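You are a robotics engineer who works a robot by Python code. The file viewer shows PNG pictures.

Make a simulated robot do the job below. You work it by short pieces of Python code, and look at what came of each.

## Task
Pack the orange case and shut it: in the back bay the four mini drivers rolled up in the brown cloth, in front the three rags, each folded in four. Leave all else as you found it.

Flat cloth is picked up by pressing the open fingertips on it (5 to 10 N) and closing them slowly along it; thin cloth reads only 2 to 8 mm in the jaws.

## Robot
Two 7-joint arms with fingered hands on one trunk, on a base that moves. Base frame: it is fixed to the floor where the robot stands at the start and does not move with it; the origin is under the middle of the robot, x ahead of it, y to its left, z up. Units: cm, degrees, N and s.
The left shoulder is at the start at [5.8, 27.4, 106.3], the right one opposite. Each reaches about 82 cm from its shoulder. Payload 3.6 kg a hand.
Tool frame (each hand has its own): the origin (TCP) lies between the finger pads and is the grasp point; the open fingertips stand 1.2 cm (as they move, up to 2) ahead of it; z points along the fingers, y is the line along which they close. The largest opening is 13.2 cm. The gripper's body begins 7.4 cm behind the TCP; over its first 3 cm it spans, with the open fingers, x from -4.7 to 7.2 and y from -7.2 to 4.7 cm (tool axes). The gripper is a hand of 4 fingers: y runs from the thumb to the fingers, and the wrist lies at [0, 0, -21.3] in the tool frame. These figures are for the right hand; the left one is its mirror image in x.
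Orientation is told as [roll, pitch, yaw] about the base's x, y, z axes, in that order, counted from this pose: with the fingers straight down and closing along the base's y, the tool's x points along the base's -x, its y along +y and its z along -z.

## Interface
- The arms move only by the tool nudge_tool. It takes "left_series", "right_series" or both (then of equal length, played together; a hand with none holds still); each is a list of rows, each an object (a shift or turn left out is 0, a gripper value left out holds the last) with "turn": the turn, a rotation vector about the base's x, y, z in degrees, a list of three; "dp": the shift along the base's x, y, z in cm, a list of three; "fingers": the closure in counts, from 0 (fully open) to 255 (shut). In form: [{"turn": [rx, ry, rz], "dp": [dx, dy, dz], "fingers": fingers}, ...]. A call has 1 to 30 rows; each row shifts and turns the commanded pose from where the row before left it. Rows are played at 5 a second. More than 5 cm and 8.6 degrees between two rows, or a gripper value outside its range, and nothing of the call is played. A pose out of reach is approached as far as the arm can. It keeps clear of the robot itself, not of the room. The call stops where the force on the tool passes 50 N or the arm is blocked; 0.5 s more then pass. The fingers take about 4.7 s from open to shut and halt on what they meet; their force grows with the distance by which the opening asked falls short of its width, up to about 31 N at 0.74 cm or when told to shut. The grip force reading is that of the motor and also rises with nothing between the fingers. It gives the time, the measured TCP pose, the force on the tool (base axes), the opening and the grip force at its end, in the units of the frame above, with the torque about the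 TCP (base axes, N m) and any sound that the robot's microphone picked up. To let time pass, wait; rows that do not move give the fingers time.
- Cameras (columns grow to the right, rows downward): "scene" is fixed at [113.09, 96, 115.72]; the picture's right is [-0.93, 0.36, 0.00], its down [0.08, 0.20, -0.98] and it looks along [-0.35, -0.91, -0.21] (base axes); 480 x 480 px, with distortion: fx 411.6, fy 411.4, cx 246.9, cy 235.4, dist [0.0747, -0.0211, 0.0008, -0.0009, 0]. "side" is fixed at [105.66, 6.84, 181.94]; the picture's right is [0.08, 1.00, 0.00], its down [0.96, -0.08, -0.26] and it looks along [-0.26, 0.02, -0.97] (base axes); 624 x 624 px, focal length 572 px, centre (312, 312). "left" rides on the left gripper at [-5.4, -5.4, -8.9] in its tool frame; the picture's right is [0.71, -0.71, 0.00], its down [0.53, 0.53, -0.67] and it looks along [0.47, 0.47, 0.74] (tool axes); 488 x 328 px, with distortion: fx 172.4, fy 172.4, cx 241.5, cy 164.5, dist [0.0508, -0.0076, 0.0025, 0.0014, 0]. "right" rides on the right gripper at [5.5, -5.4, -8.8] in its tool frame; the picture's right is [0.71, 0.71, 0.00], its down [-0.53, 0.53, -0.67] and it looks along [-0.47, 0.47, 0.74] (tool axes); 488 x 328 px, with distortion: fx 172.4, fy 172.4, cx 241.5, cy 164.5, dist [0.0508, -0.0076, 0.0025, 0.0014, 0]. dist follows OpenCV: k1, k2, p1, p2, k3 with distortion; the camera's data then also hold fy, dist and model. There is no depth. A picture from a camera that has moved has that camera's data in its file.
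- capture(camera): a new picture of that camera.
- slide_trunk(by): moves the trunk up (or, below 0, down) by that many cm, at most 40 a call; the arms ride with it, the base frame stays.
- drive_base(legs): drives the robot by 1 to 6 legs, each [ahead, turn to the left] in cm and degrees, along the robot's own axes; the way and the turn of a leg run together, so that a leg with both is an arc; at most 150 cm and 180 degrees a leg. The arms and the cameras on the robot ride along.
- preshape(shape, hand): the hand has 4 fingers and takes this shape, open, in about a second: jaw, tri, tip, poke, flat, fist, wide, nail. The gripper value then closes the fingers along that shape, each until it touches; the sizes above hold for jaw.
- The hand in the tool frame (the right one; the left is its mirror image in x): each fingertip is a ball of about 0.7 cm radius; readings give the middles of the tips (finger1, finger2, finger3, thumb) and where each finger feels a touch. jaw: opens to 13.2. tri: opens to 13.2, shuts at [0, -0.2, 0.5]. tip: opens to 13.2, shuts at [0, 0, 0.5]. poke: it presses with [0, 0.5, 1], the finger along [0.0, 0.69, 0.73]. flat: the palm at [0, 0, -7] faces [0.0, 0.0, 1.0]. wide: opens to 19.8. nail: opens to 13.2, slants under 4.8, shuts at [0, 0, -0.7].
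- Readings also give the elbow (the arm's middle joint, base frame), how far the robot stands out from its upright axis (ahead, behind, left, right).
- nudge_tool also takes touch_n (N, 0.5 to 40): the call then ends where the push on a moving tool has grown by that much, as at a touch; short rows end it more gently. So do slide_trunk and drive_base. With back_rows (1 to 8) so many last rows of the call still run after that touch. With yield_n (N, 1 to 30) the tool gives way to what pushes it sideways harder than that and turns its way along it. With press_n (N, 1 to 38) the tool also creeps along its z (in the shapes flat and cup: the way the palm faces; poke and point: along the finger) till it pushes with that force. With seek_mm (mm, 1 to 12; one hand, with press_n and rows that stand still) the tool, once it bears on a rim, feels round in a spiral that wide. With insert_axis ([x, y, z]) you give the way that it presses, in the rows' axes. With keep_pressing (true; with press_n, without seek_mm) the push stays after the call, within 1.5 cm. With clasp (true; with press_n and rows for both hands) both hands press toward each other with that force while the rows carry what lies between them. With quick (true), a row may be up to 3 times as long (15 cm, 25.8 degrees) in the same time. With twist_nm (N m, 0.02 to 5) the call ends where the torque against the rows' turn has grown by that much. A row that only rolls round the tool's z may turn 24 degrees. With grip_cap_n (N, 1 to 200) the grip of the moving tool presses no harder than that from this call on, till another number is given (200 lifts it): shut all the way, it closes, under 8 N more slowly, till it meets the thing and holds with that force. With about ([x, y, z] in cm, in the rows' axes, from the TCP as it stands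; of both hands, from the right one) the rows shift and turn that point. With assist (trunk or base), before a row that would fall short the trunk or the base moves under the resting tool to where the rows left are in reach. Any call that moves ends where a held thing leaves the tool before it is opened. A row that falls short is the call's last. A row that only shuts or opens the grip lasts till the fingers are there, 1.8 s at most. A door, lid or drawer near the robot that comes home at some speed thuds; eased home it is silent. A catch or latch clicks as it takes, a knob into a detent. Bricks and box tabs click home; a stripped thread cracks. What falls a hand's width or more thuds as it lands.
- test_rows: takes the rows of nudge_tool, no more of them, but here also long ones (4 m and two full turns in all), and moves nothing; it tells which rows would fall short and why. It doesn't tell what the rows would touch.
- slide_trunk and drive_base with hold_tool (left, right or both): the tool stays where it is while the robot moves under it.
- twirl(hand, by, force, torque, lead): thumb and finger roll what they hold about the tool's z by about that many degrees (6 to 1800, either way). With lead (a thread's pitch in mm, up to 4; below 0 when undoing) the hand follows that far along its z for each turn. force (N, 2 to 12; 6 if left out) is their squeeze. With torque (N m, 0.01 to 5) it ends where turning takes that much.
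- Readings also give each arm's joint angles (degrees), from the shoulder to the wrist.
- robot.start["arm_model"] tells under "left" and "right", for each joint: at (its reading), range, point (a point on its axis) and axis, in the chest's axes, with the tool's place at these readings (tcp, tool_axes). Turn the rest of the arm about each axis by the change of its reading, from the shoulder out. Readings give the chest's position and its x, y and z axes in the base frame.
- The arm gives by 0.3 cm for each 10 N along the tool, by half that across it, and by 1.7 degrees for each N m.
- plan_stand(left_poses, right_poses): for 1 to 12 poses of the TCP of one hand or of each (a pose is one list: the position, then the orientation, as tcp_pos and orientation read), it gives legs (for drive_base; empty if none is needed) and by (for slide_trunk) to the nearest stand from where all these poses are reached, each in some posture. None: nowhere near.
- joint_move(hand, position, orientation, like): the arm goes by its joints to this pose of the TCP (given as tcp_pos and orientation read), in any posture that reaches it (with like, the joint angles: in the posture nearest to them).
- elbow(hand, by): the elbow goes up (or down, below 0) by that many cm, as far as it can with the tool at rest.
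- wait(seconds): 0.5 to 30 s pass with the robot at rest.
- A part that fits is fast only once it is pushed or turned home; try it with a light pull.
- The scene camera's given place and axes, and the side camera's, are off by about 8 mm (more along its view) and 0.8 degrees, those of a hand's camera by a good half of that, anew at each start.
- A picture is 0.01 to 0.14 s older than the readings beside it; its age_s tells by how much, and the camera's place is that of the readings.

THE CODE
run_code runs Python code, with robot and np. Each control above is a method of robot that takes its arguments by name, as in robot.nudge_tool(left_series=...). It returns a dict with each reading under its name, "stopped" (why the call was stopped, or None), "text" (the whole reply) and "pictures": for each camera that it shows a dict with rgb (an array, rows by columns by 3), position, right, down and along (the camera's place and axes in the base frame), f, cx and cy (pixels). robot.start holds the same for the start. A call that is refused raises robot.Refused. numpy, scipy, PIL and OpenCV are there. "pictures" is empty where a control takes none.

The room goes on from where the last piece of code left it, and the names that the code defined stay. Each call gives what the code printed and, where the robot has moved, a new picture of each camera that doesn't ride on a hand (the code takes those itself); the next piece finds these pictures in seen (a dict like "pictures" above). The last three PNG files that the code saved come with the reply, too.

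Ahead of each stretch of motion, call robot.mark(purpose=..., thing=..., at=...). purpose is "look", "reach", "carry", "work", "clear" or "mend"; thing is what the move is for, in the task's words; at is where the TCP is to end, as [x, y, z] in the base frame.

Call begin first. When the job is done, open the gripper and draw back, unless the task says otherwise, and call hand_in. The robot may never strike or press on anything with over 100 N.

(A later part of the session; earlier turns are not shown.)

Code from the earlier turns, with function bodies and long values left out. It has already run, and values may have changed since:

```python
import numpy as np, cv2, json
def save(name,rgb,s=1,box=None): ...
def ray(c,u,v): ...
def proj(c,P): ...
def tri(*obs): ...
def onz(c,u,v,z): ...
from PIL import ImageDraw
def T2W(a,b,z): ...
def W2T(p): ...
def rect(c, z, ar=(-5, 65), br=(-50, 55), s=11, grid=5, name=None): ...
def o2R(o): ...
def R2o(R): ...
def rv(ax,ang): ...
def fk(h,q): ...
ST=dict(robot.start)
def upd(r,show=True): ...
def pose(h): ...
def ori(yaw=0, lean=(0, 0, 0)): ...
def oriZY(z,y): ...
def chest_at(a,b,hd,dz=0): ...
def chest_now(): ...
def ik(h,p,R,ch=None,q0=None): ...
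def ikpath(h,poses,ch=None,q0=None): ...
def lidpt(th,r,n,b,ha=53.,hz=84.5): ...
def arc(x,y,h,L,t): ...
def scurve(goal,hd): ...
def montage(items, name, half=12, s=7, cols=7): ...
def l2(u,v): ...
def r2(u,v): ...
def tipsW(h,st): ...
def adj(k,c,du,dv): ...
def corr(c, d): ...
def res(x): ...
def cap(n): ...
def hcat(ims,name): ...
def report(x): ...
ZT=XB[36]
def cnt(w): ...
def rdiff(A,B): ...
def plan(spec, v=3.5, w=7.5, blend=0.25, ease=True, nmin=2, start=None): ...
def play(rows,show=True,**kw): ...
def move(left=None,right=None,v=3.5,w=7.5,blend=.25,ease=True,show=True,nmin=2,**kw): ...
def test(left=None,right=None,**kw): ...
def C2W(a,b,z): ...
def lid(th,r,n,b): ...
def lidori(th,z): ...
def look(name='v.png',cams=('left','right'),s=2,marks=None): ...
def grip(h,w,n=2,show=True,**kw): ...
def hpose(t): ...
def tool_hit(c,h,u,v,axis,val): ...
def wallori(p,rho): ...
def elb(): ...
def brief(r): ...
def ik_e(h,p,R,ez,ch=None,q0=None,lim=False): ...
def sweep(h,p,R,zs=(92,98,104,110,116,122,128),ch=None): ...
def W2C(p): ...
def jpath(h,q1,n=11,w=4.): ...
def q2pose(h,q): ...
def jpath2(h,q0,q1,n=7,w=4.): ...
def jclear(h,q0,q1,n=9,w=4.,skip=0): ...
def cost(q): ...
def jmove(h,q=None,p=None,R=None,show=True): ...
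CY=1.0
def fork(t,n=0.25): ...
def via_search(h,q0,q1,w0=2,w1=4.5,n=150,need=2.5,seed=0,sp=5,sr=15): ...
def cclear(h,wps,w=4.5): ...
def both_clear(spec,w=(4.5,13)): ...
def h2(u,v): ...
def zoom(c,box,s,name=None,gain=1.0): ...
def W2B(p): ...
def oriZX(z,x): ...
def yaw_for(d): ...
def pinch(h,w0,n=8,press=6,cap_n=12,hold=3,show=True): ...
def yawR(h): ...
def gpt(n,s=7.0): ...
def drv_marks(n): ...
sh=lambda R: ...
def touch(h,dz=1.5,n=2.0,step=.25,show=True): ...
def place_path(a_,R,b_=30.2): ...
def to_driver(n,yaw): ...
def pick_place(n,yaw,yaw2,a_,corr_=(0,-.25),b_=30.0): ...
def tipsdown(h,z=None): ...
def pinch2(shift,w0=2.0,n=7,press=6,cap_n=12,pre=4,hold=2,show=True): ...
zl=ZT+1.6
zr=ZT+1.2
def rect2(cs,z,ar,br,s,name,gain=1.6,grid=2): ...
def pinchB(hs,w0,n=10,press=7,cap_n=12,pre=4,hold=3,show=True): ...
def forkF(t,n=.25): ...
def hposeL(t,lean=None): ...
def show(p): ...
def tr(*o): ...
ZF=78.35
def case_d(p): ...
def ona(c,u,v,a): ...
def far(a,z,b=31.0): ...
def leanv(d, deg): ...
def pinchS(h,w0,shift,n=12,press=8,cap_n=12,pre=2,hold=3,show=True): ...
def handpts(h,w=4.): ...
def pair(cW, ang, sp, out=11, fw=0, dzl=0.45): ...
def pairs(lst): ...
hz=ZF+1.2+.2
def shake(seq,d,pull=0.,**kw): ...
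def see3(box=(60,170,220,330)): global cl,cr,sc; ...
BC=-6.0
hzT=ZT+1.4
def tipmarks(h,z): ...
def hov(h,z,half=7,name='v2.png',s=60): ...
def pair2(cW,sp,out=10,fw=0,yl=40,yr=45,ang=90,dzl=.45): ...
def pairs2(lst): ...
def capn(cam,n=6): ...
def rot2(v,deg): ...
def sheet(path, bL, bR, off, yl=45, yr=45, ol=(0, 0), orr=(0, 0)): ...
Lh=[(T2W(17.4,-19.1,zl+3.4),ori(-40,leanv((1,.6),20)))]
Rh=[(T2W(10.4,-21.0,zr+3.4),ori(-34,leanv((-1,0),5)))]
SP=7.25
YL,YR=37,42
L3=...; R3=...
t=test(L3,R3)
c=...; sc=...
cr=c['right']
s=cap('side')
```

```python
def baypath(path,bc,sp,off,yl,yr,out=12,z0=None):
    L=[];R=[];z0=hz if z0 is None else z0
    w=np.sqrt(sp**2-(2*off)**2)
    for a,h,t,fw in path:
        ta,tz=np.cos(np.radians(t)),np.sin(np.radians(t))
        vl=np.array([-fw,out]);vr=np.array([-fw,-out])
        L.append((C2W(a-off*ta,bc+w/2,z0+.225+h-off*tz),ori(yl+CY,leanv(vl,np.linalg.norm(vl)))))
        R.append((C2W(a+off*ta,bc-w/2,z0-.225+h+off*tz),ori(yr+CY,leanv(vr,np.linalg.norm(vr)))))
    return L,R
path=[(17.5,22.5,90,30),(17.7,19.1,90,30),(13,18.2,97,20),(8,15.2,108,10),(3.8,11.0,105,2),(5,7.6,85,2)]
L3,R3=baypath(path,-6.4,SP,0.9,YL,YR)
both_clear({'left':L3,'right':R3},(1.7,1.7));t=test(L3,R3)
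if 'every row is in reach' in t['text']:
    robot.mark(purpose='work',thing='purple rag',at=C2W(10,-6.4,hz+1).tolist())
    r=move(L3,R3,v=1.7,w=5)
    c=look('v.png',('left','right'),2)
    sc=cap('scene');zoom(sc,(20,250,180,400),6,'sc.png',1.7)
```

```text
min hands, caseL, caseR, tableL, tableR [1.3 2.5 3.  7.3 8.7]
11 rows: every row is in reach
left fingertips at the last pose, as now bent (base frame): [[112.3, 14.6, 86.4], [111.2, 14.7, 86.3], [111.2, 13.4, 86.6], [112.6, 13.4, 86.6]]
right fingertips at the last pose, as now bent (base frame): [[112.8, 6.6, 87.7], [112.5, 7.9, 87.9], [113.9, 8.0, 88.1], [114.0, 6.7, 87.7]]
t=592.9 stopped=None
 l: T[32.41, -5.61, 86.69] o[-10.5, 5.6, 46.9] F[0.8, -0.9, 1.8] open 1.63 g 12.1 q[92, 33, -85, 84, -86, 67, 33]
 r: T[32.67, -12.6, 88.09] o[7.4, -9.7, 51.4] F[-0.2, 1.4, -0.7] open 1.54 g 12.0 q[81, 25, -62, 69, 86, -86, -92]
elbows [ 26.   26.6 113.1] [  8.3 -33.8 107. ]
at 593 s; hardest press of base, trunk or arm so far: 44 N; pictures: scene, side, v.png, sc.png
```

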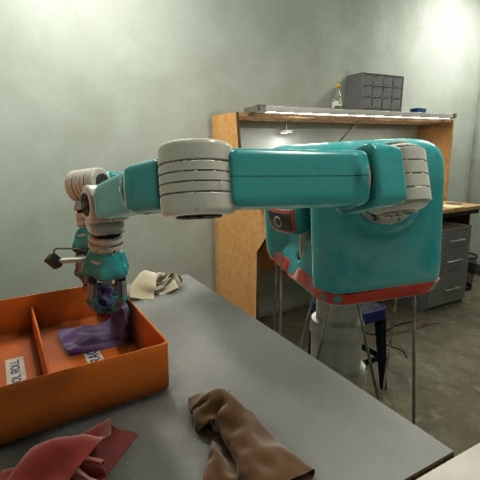

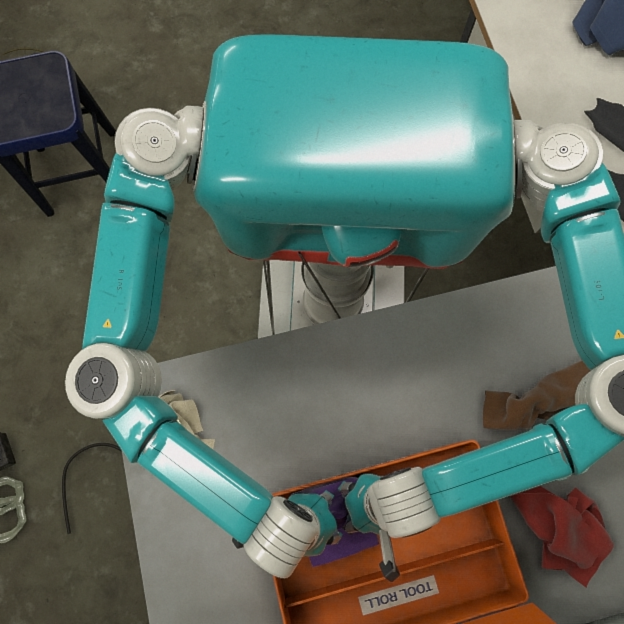

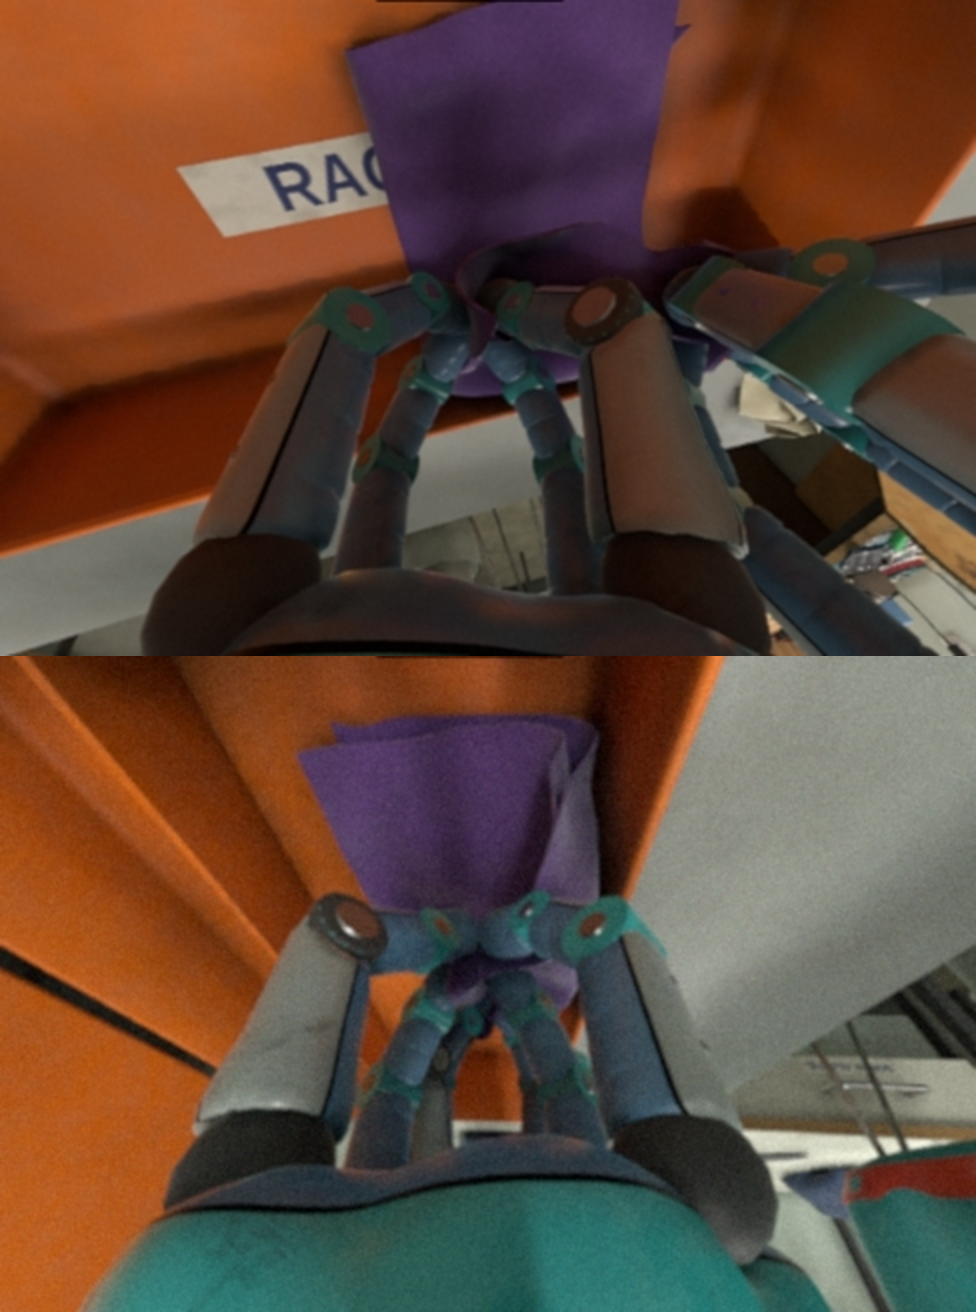

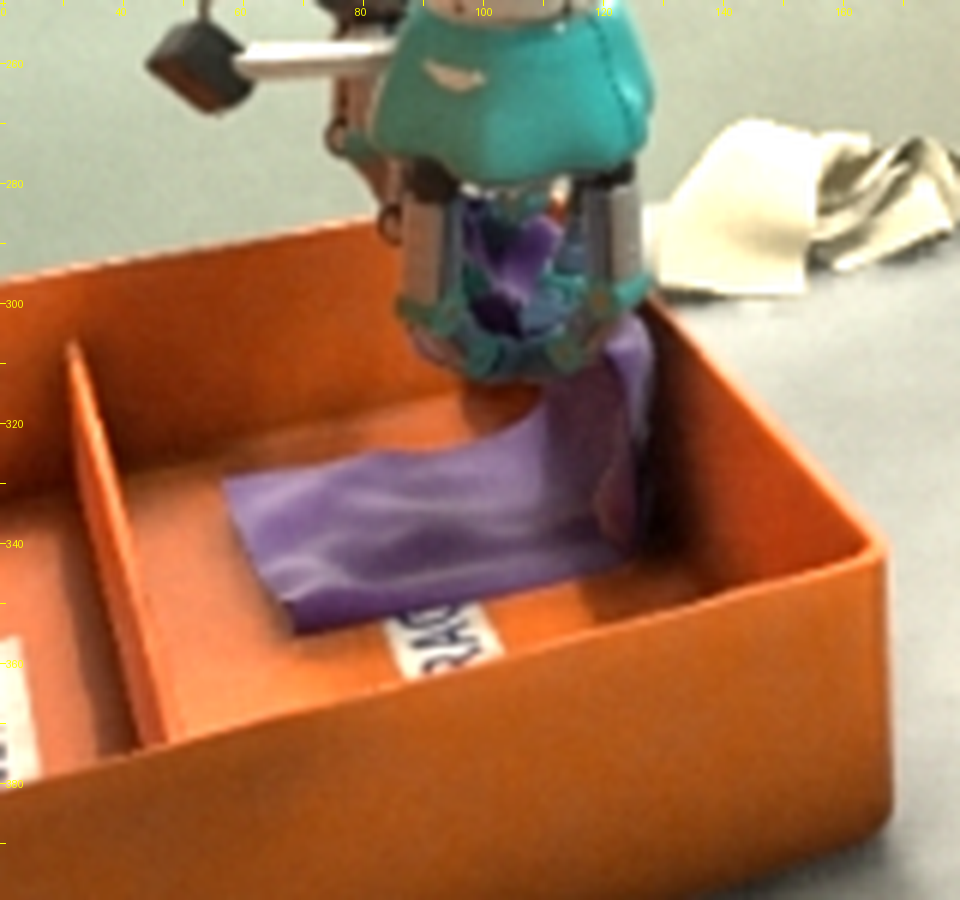

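```python
cl,cr=c['left'],c['right']
for nm,o in [('open top',((cr,149,48),(sc,56.5,329.5))),('crease',((cl,174,24),(sc,69,354)))]:
    p=tr(*o);print(nm,W2C(p).round(1),[(proj(c_,p)[0]-[u,v]).round(1) for c_,u,v in o])
for nm,cc,uv,z in[('open top',cr,(149,48),.5),('open bottom',cr,(166,34),.2),('bend outer',cr,(298,40),1),('bend inner',cr,(280,38),1),('crease',cl,(174,24),.8),('crease bend',sc,(123,343),.3),('crease',sc,(69,354),.3)]:print(nm,W2C(onz(cc,*uv,ZF+z)).round(1))
for h in('left','right'):print(h,W2C(pose(h)[0]).round(2))
```

```text
open top [ 12.7 -13.   79.3] [array([-0.3, -0. ]), array([0.1, 0. ])]
crease [12.2 -0.8 79.1] [array([0.5, 2.3]), array([-0.7,  0.1])]
open top [ 12.9 -12.8  78.8]
open bottom [ 11.2 -13.6  78.6]
bend outer [  0.7 -13.1  79.4]
bend inner [  2.1 -13.3  79.4]
crease [12.3 -0.8 79.1]
crease bend [ 2.4 -0.8 78.6]
crease [12.  -1.7 78.6]
left [ 4.91 -2.94 86.69]
right [ 5.05 -9.93 88.09]
at 593 s; hardest press of base, trunk or arm so far: 44 N; pictures: none, as the robot has not moved
```

```python
path=[(6.8,5.0,45,4),(8.3,2.6,15,6),(8.9,1.4,0,8)]
L3,R3=baypath(path,-6.7,7.15,0.95,YL,YR)
both_clear({'left':L3,'right':R3},(1.7,1.7));t=test(L3,R3)
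r=move(L3,R3,v=1.2,w=4)
c=look('v.png',('left','right'),2)
sc=cap('scene');zoom(sc,(20,270,160,390),7,'sc.png',1.7)
```

```text
min hands, caseL, caseR, tableL, tableR [1.4 1.5 1.  1.9 1.5]
5 rows: every row is in reach
left fingertips at the last pose, as now bent (base frame): [[115.4, 14.8, 81.1], [114.3, 14.9, 80.9], [114.3, 13.6, 81.2], [115.6, 13.6, 81.3]]
right fingertips at the last pose, as now bent (base frame): [[117.6, 7.2, 80.5], [117.3, 8.5, 80.7], [118.7, 8.7, 81.0], [118.8, 7.4, 80.6]]
t=595.3 stopped=None
 l: T[35.32, -5.88, 81.34] o[-14.4, 1.5, 47.1] F[0.6, 0.2, 1.0] open 1.61 g 11.6 q[88, 30, -89, 79, -95, 60, 33]
 r: T[37.52, -12.71, 80.9] o[3.3, -13.8, 52.0] F[-0.3, 0.6, 0.0] open 1.54 g 12.2 q[78, 17, -66, 53, 81, -74, -102]
elbows [ 25.9  25.7 110.2] [  8.8 -30.2 104.2]
at 595 s; hardest press of base, trunk or arm so far: 44 N; pictures: scene, side, v.png, sc.png
```

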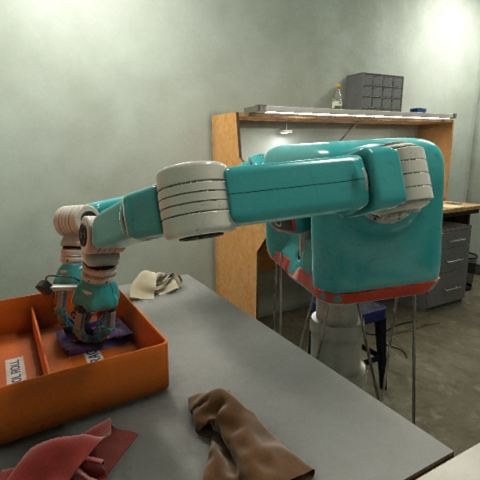

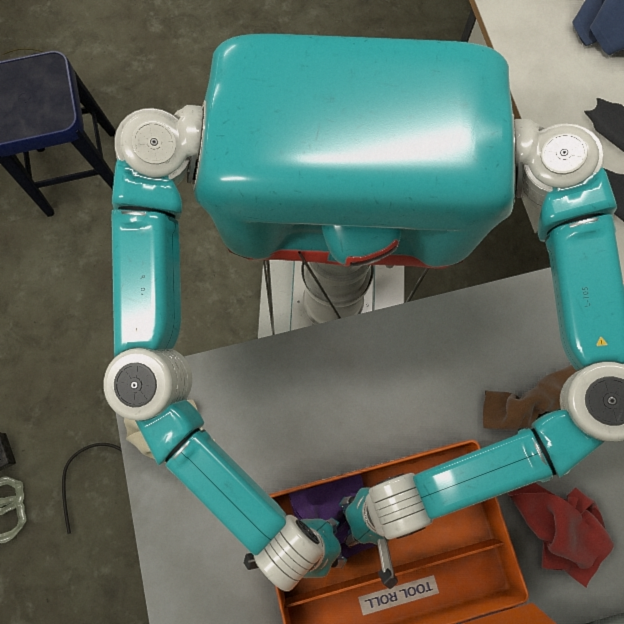

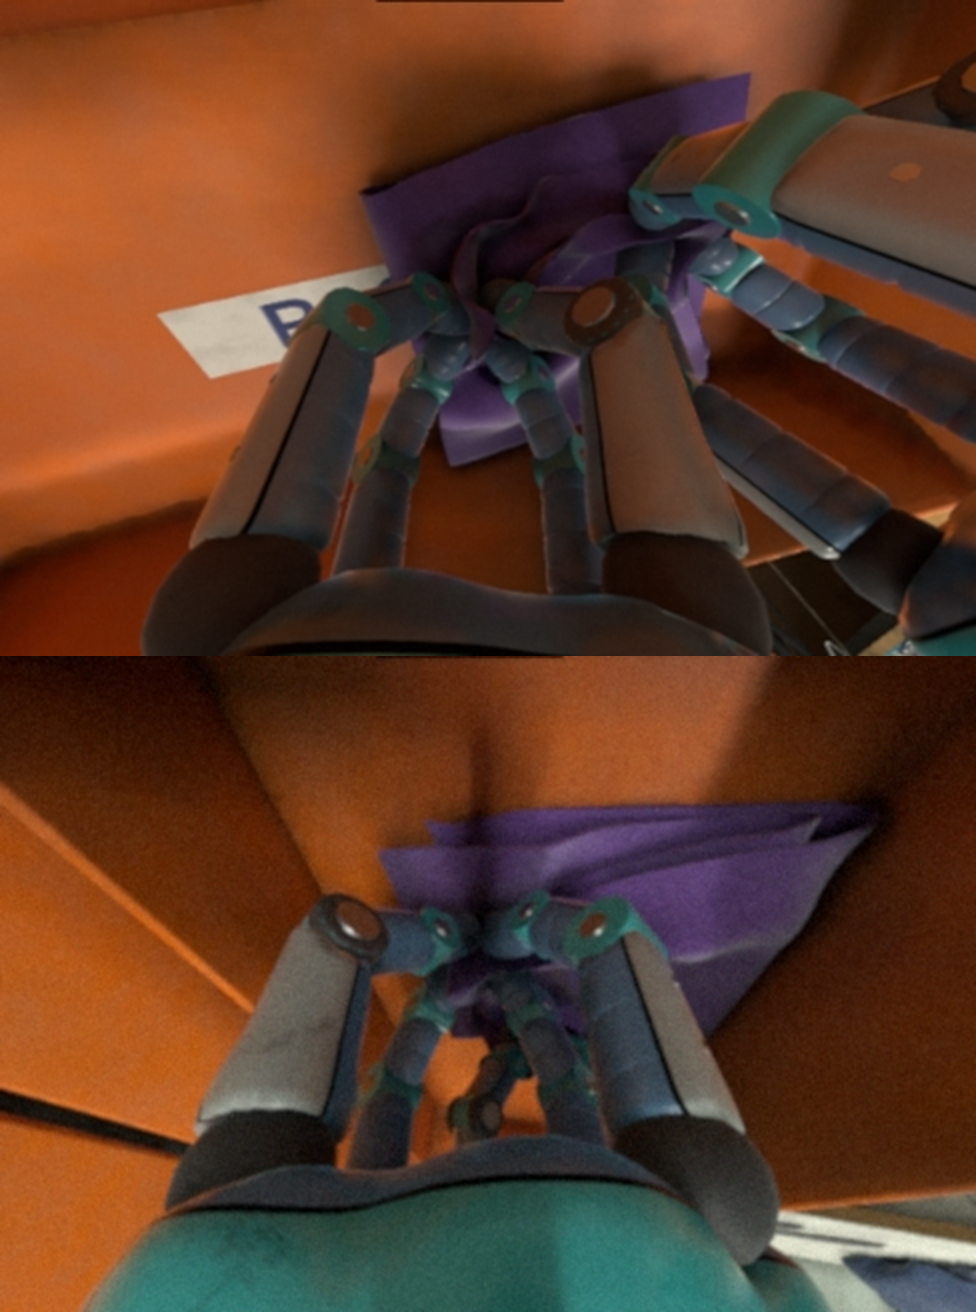

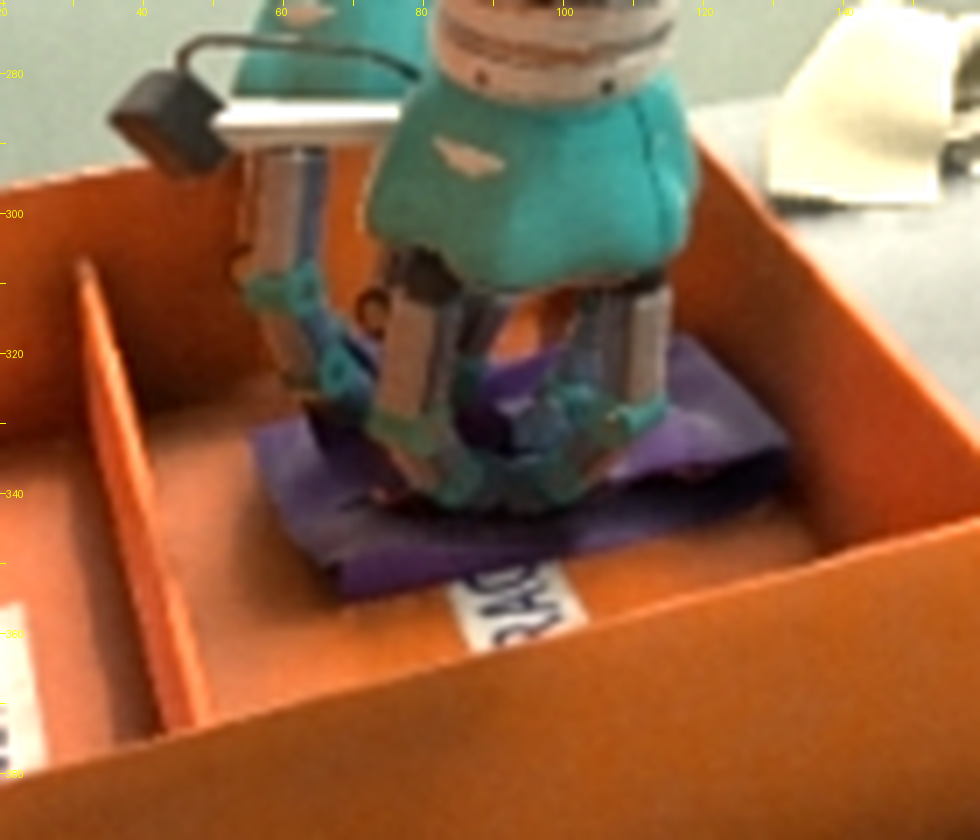

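```python
L3,R3=baypath([(9.8,1.3,0,9)],-6.8,7.1,0.8,YL,YR)
r=move(L3,R3,v=1,show=False)
robot.mark(purpose='clear',thing='purple rag',at=C2W(12,-7,hz+12).tolist())
Lh=[(C2W(9.5,-2.9,hz+1.5),ori(38,leanv((-1,1),13)),3.4),(C2W(11.8,-1.8,hz+1.3),ori(40,leanv((-1,.5),13))),(C2W(12.3,-1.6,hz+4),ori(40,leanv((-1,.5),13))),(C2W(9,3,hz+15),ori(45,leanv((-1,.5),10)))]
Rh=[(C2W(10.8,-10.6,hz+1.1),ori(43,leanv((-1,-1),13)),3.4),(C2W(12.3,-11.4,hz+0.95),ori(45,leanv((-1,-.35),16))),(C2W(12.5,-11.5,hz+4),ori(45,leanv((-1,-.4),16))),(C2W(8,-14,hz+15),ori(45,leanv((-1,-1),14)))]
both_clear({'left':Lh,'right':Rh},(3.4,3.4));t=test(Lh,Rh)
if 'every row is in reach' in t['text']:
    r=grip(('left','right'),3.4,n=3,show=False)
    r=move(Lh,Rh,v=1.6,w=5)
    c=look('v.png',('left','right'),2)
    sc=cap('scene');zoom(sc,(20,270,160,390),7,'sc.png',1.7)
```

```text
min hands, caseL, caseR, tableL, tableR [1.5 1.1 0.8 1.6 1.3]
8 rows: every row is in reach
left fingertips at the last pose, as now bent (base frame): [[115.3, 21.2, 94.6], [114.2, 21.2, 94.3], [114.4, 19.9, 94.5], [115.7, 20.1, 94.6]]
right fingertips at the last pose, as now bent (base frame): [[116.4, 3.0, 94.3], [116.1, 4.3, 94.4], [117.5, 4.5, 94.7], [117.7, 3.2, 94.4]]
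t=600.9 stopped=None
 l: T[36.46, 0.48, 94.83] o[-9.6, -3.2, 54.6] F[0.7, 0.4, 0.9] open 3.43 g 0.0 q[100, 42, -84, 87, -85, 77, 37]
 r: T[35.7, -16.64, 94.75] o[0.0, -13.9, 53.9] F[0.1, 0.4, -0.1] open 3.31 g 0.2 q[87, 30, -61, 69, 86, -86, -96]
elbows [ 25.5  29.9 118.7] [  7.9 -35.6 111.2]
at 601 s; hardest press of base, trunk or arm so far: 44 N; pictures: scene, side, v.png, sc.png
```

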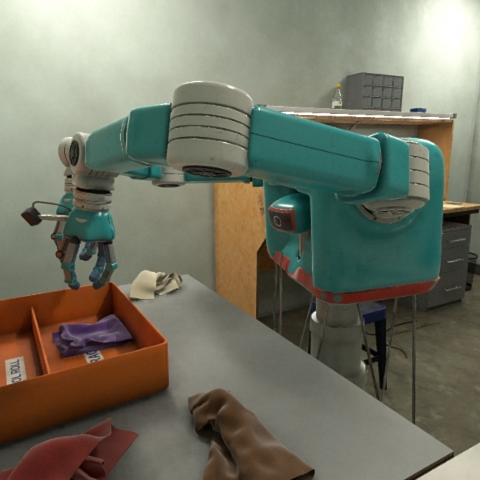

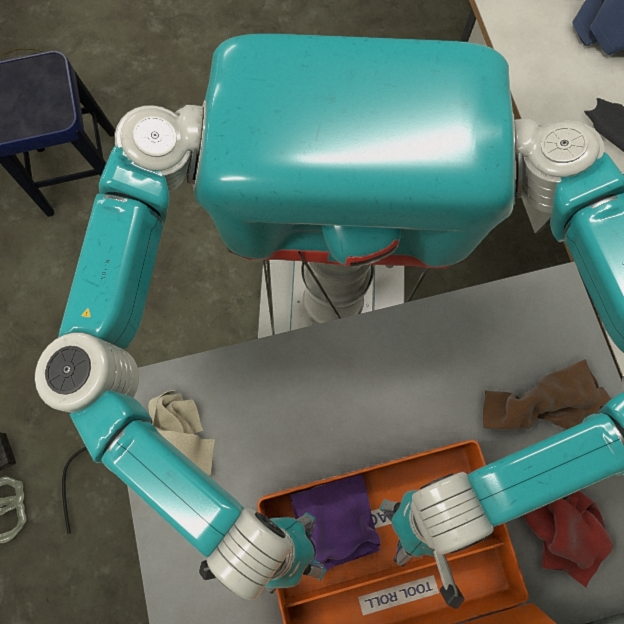

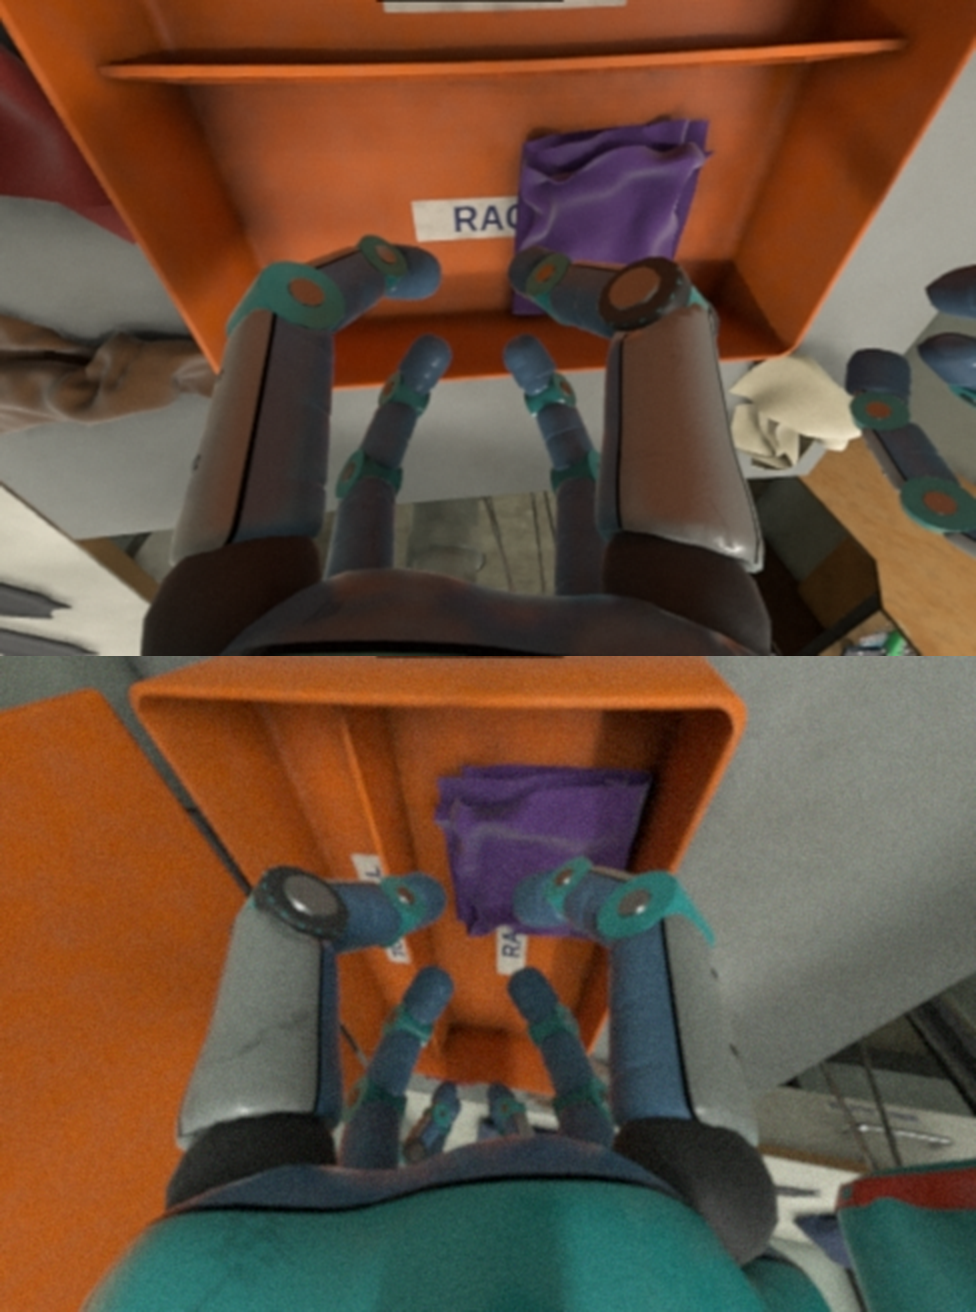

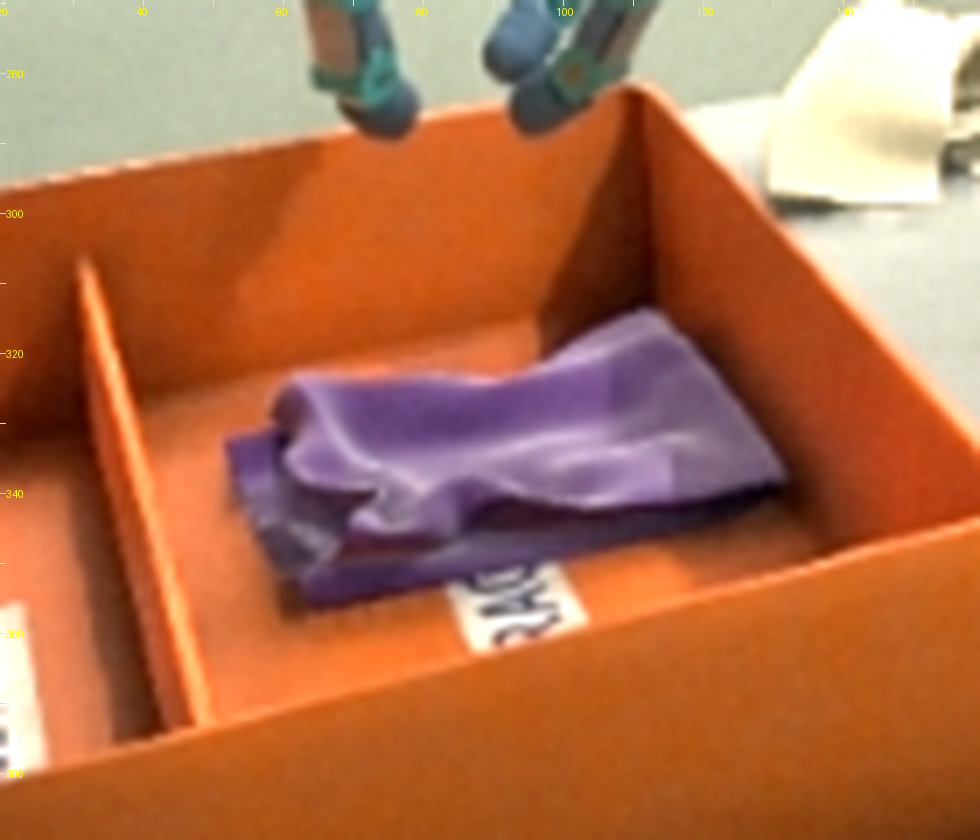

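```python
cl=capn('left',3);s=capn('side',4);sc=capn('scene',4)
rect2([cl],ZF+1.4,(26,46),(-21,2),42,'v.png',1.8)
zoom(sc,(120,260,195,310),13,'sc.png',1.0)
zoom(cl,(360,170,440,245),12,'v2.png',1.2)
print(list(globals().keys())[-120:])
```

```text
['gG', 'gR', 'RG', 'RR', 'drv_marks', 'sh', 'touch', 'tG', 'RGp', 'tR', 'RRp', 'zpl', 'place_path', 'ok', 'to_driver', 'pick_place', 'eR', 'eL', 'YR', 'YL', 'pinch2', 'inspect', 'f', 'cs', 'sd', 'sc', 'I', 'tgt', 'zl', 'zr', 'L2', 'R2', 'I1', 'I2', 'M', 'L3', 'R3', 'rect2', 'L4', 'R4', 'dl', 'dr', 'pinchB', 'L5', 'R5', 'rr', 'y', 'L6', 'R6', 'L7', 'R7', 'L8', 'R8', 'Rflip', 'hd', 'mk', 'forkF', 'fk_', 'H', 'SB', 'out', 'mg', 'ZL0', 'p0', 'R0_', 'S', 'r32', 'bC', 'Hr', 'Pr', 'hposeL', 'off', 'show', 'tr', 'ZF', 'r95', 'ona', 'col', 'far', 'Lq', 'c1', 'rows', 'c0', 'cr', 'SH', 'PL', 'PR', 'leanv', 'PLc', 'deg', 'pinchS', 'PRh', 'cl', 'pair', 'pairs', 'BC', 'hz', 'shake', 'see3', 'SP', 'path', 'path2', 'hzT', 'Lh', 'tipmarks', 'hov', 'pair2', 'pairs2', 'bb', 'capn', 'Bo', 'rot2', 'Bn', 'dv', 'd3', 'sheet', 'lean', 'ln', 'baypath', 'cc']
at 601 s; hardest press of base, trunk or arm so far: 44 N; pictures: v.png, sc.png, v2.png
```

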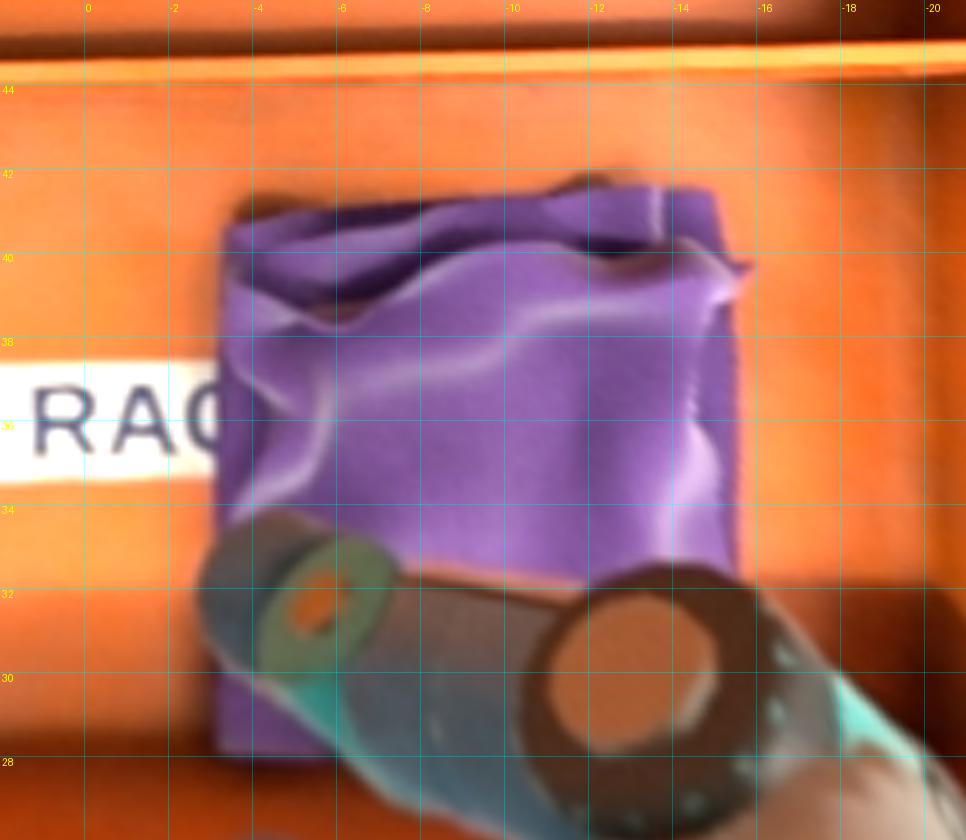

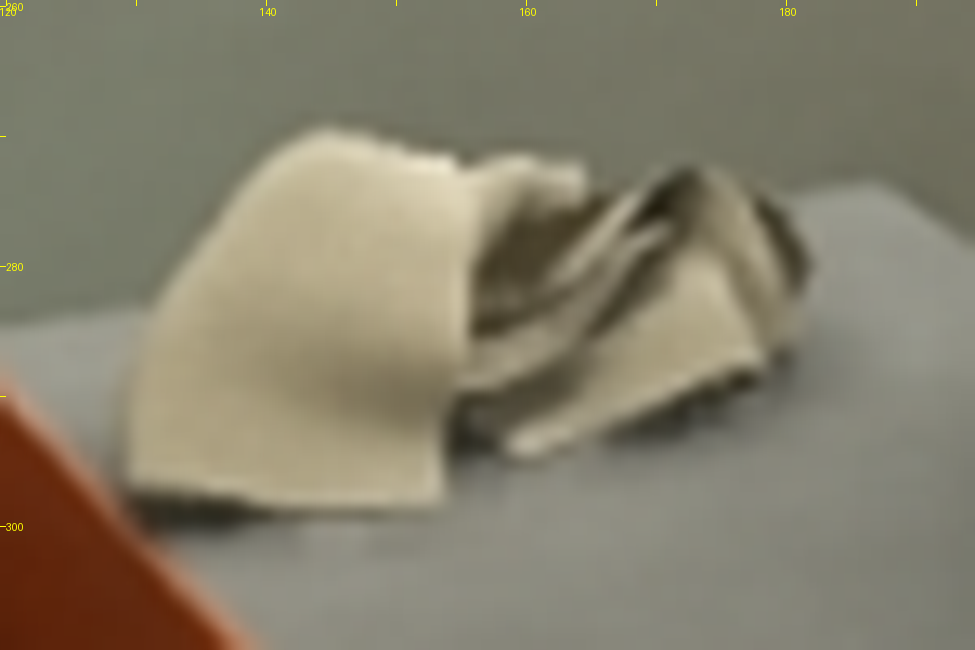

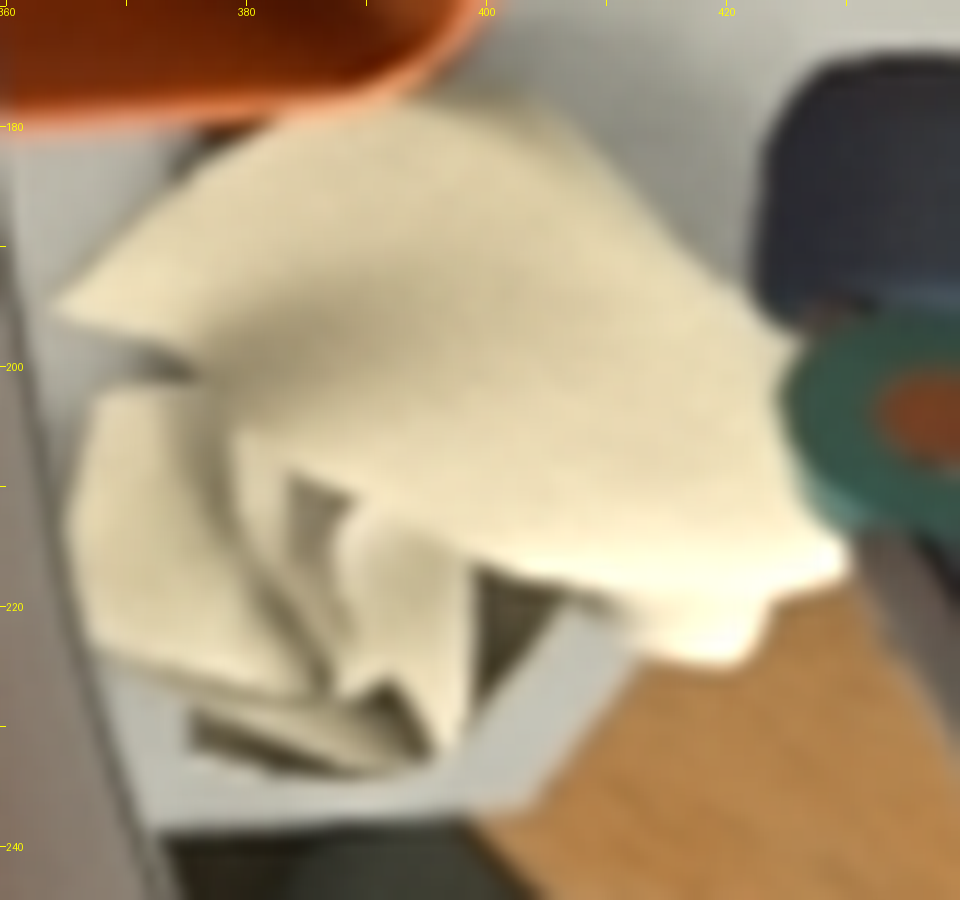

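```python
robot.mark(purpose='reach',thing='beige rag',at=T2W(17.5,-28.3,zr).tolist())
r=upd(robot.slide_trunk(by=5),False)
Lh=[(T2W(28,6,zl+20),ori(45,leanv((0,1),10))),(T2W(20,11,zl+17),ori(90,leanv((0,1),20)))]
Rh=[(T2W(25,-25,zr+16),ori(35)),(T2W(19,-28,zr+6),ori(20),2.3)]
both_clear({'left':Lh,'right':Rh},(3.4,3.4));t=test(Lh,Rh)
if 'every row is in reach' in t['text']:
    r=move(Lh,Rh,v=3.2,w=8)
    c=look('v.png',('left','right'),2)
    cr=capn('right',4);rect2([cr],ZT+0.2,(8,28),(-42,-20),45,'v2.png',1.2)
```

```text
min hands, caseL, caseR, tableL, tableR [10.8 10.   5.8 16.6  6. ]
13 rows: every row is in reach
left fingertips at the last pose, as now bent (base frame): [[96.6, 30.6, 95.3], [94.7, 28.0, 96.1], [97.3, 26.2, 96.9], [99.4, 28.7, 96.0]]
right fingertips at the last pose, as now bent (base frame): [[100.1, -11.3, 84.6], [101.1, -8.1, 84.6], [104.3, -9.0, 84.6], [103.4, -12.3, 84.6]]
t=605.2 stopped=None
 l: T[19.96, 11.02, 96.59] o[-0.1, 19.9, 98.9] F[0.6, 0.4, 0.8] open 3.43 g 0.0 q[76, 70, -69, 135, -91, 66, 99]
 r: T[18.99, -28.01, 85.17] o[0.0, 0.0, 29.4] F[0.1, 0.3, 0.2] open 2.19 g 0.0 q[56, 48, -56, 103, 72, -94, -66]
elbows [ 21.1  47.2 118.9] [ -3.6 -46.2 105.7]
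at 605 s; hardest press of base, trunk or arm so far: 44 N; pictures: scene, side, v.png, v2.png
```

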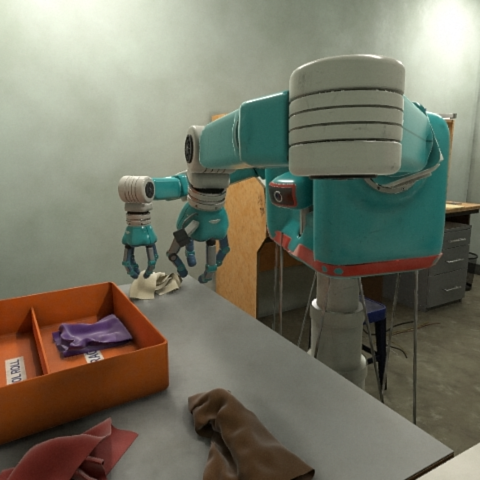

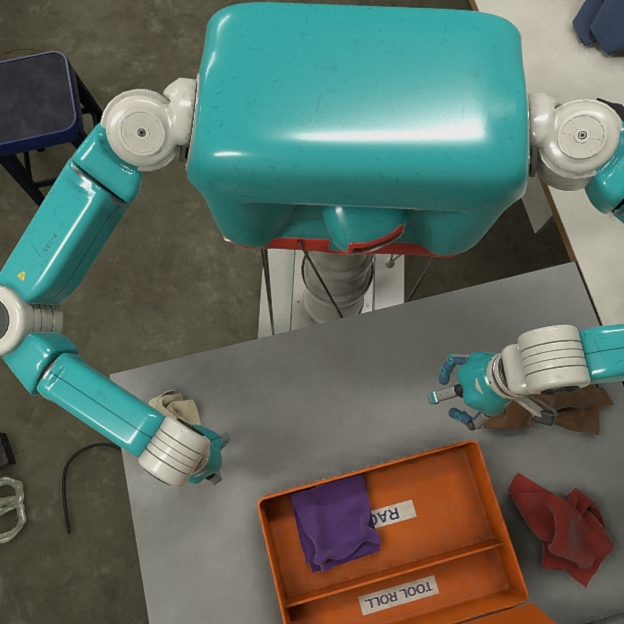

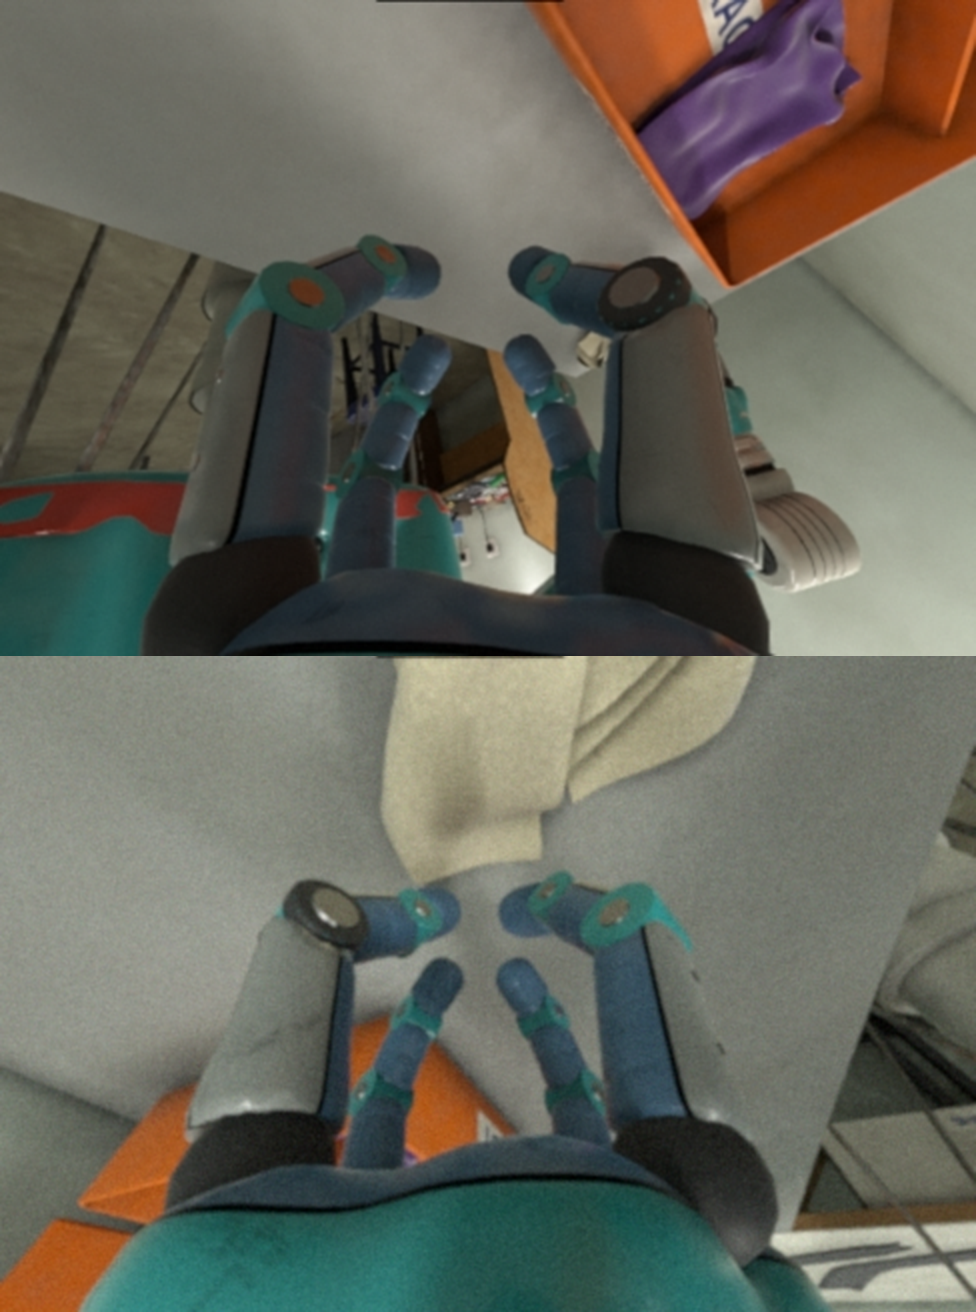

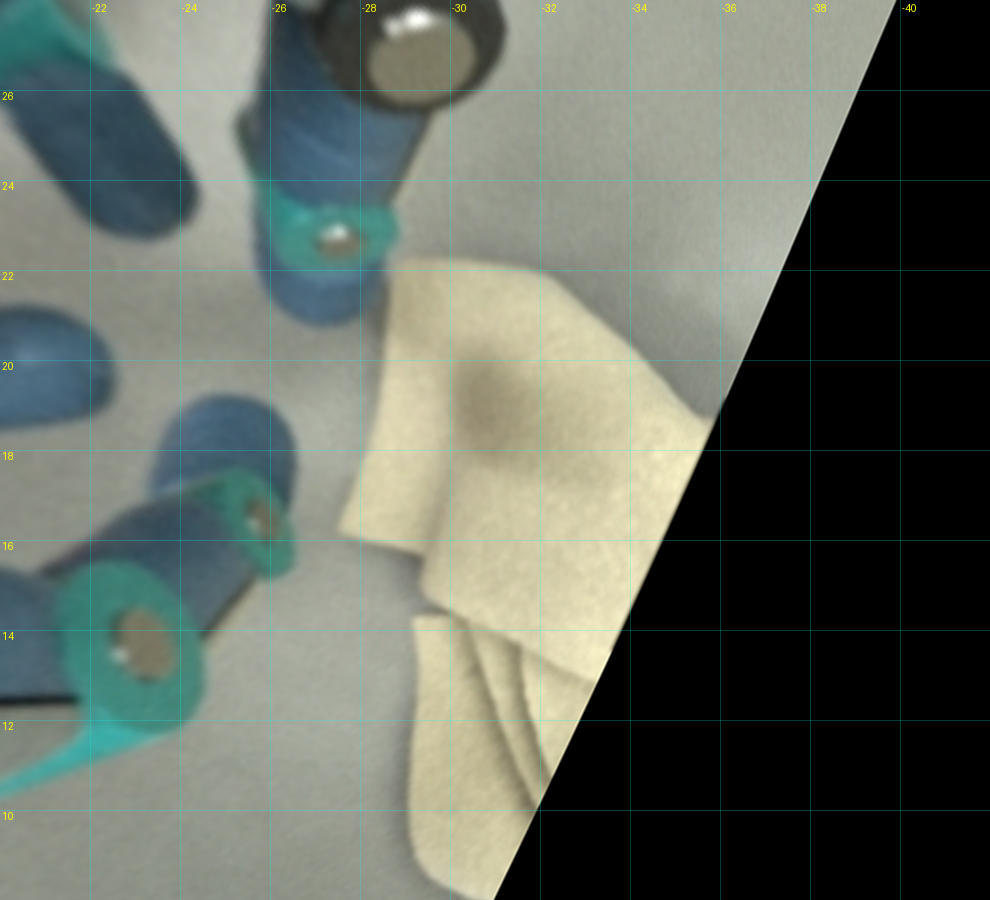

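```python
Rh=[(T2W(17.0,-28.95,zr+1.8),ori(26.5),2.3)]
r=move(None,Rh,v=1.6,w=5)
def hov(h,z,half=7,name='v2.png',s=60,gain=1.8):
    cc=capn(h,3);p=W2T(pose(h)[0]);ar=(p[0]-half,p[0]+half);br=(p[1]-half,p[1]+half)
    c2=dict(cc);c2['rgb']=np.clip(cc['rgb'].astype(float)*gain,0,255).astype(np.uint8)
    I=rect(c2,z,ar,br,s,2);d=ImageDraw.Draw(I)
    for q in tipsW(h,ST):
        q=W2T(q);x,y=(br[1]-q[1])*s,(ar[1]-q[0])*s;d.ellipse([x-8,y-8,x+8,y+8],outline=(0,255,0),width=3)
    I.save(name);return cc
cr=hov('right',ZT+0.15,gain=1.2);c=look('v.png',('right',),2)
```

```text
t=607.4 stopped=None
 l: T[19.96, 11.0, 96.6] o[-0.1, 19.9, 98.8] F[0.6, 0.3, 0.9] open 3.43 g 0.0 q[76, 70, -69, 135, -91, 66, 99]
 r: T[17.04, -28.97, 80.81] o[-0.1, -0.1, 35.4] F[0.2, 0.2, 0.0] open 2.19 g 0.0 q[51, 50, -59, 105, 68, -89, -72]
elbows [ 21.1  47.2 118.9] [ -5.7 -47.  104.1]
at 607 s; hardest press of base, trunk or arm so far: 44 N; pictures: scene, side, v2.png, v.png
```

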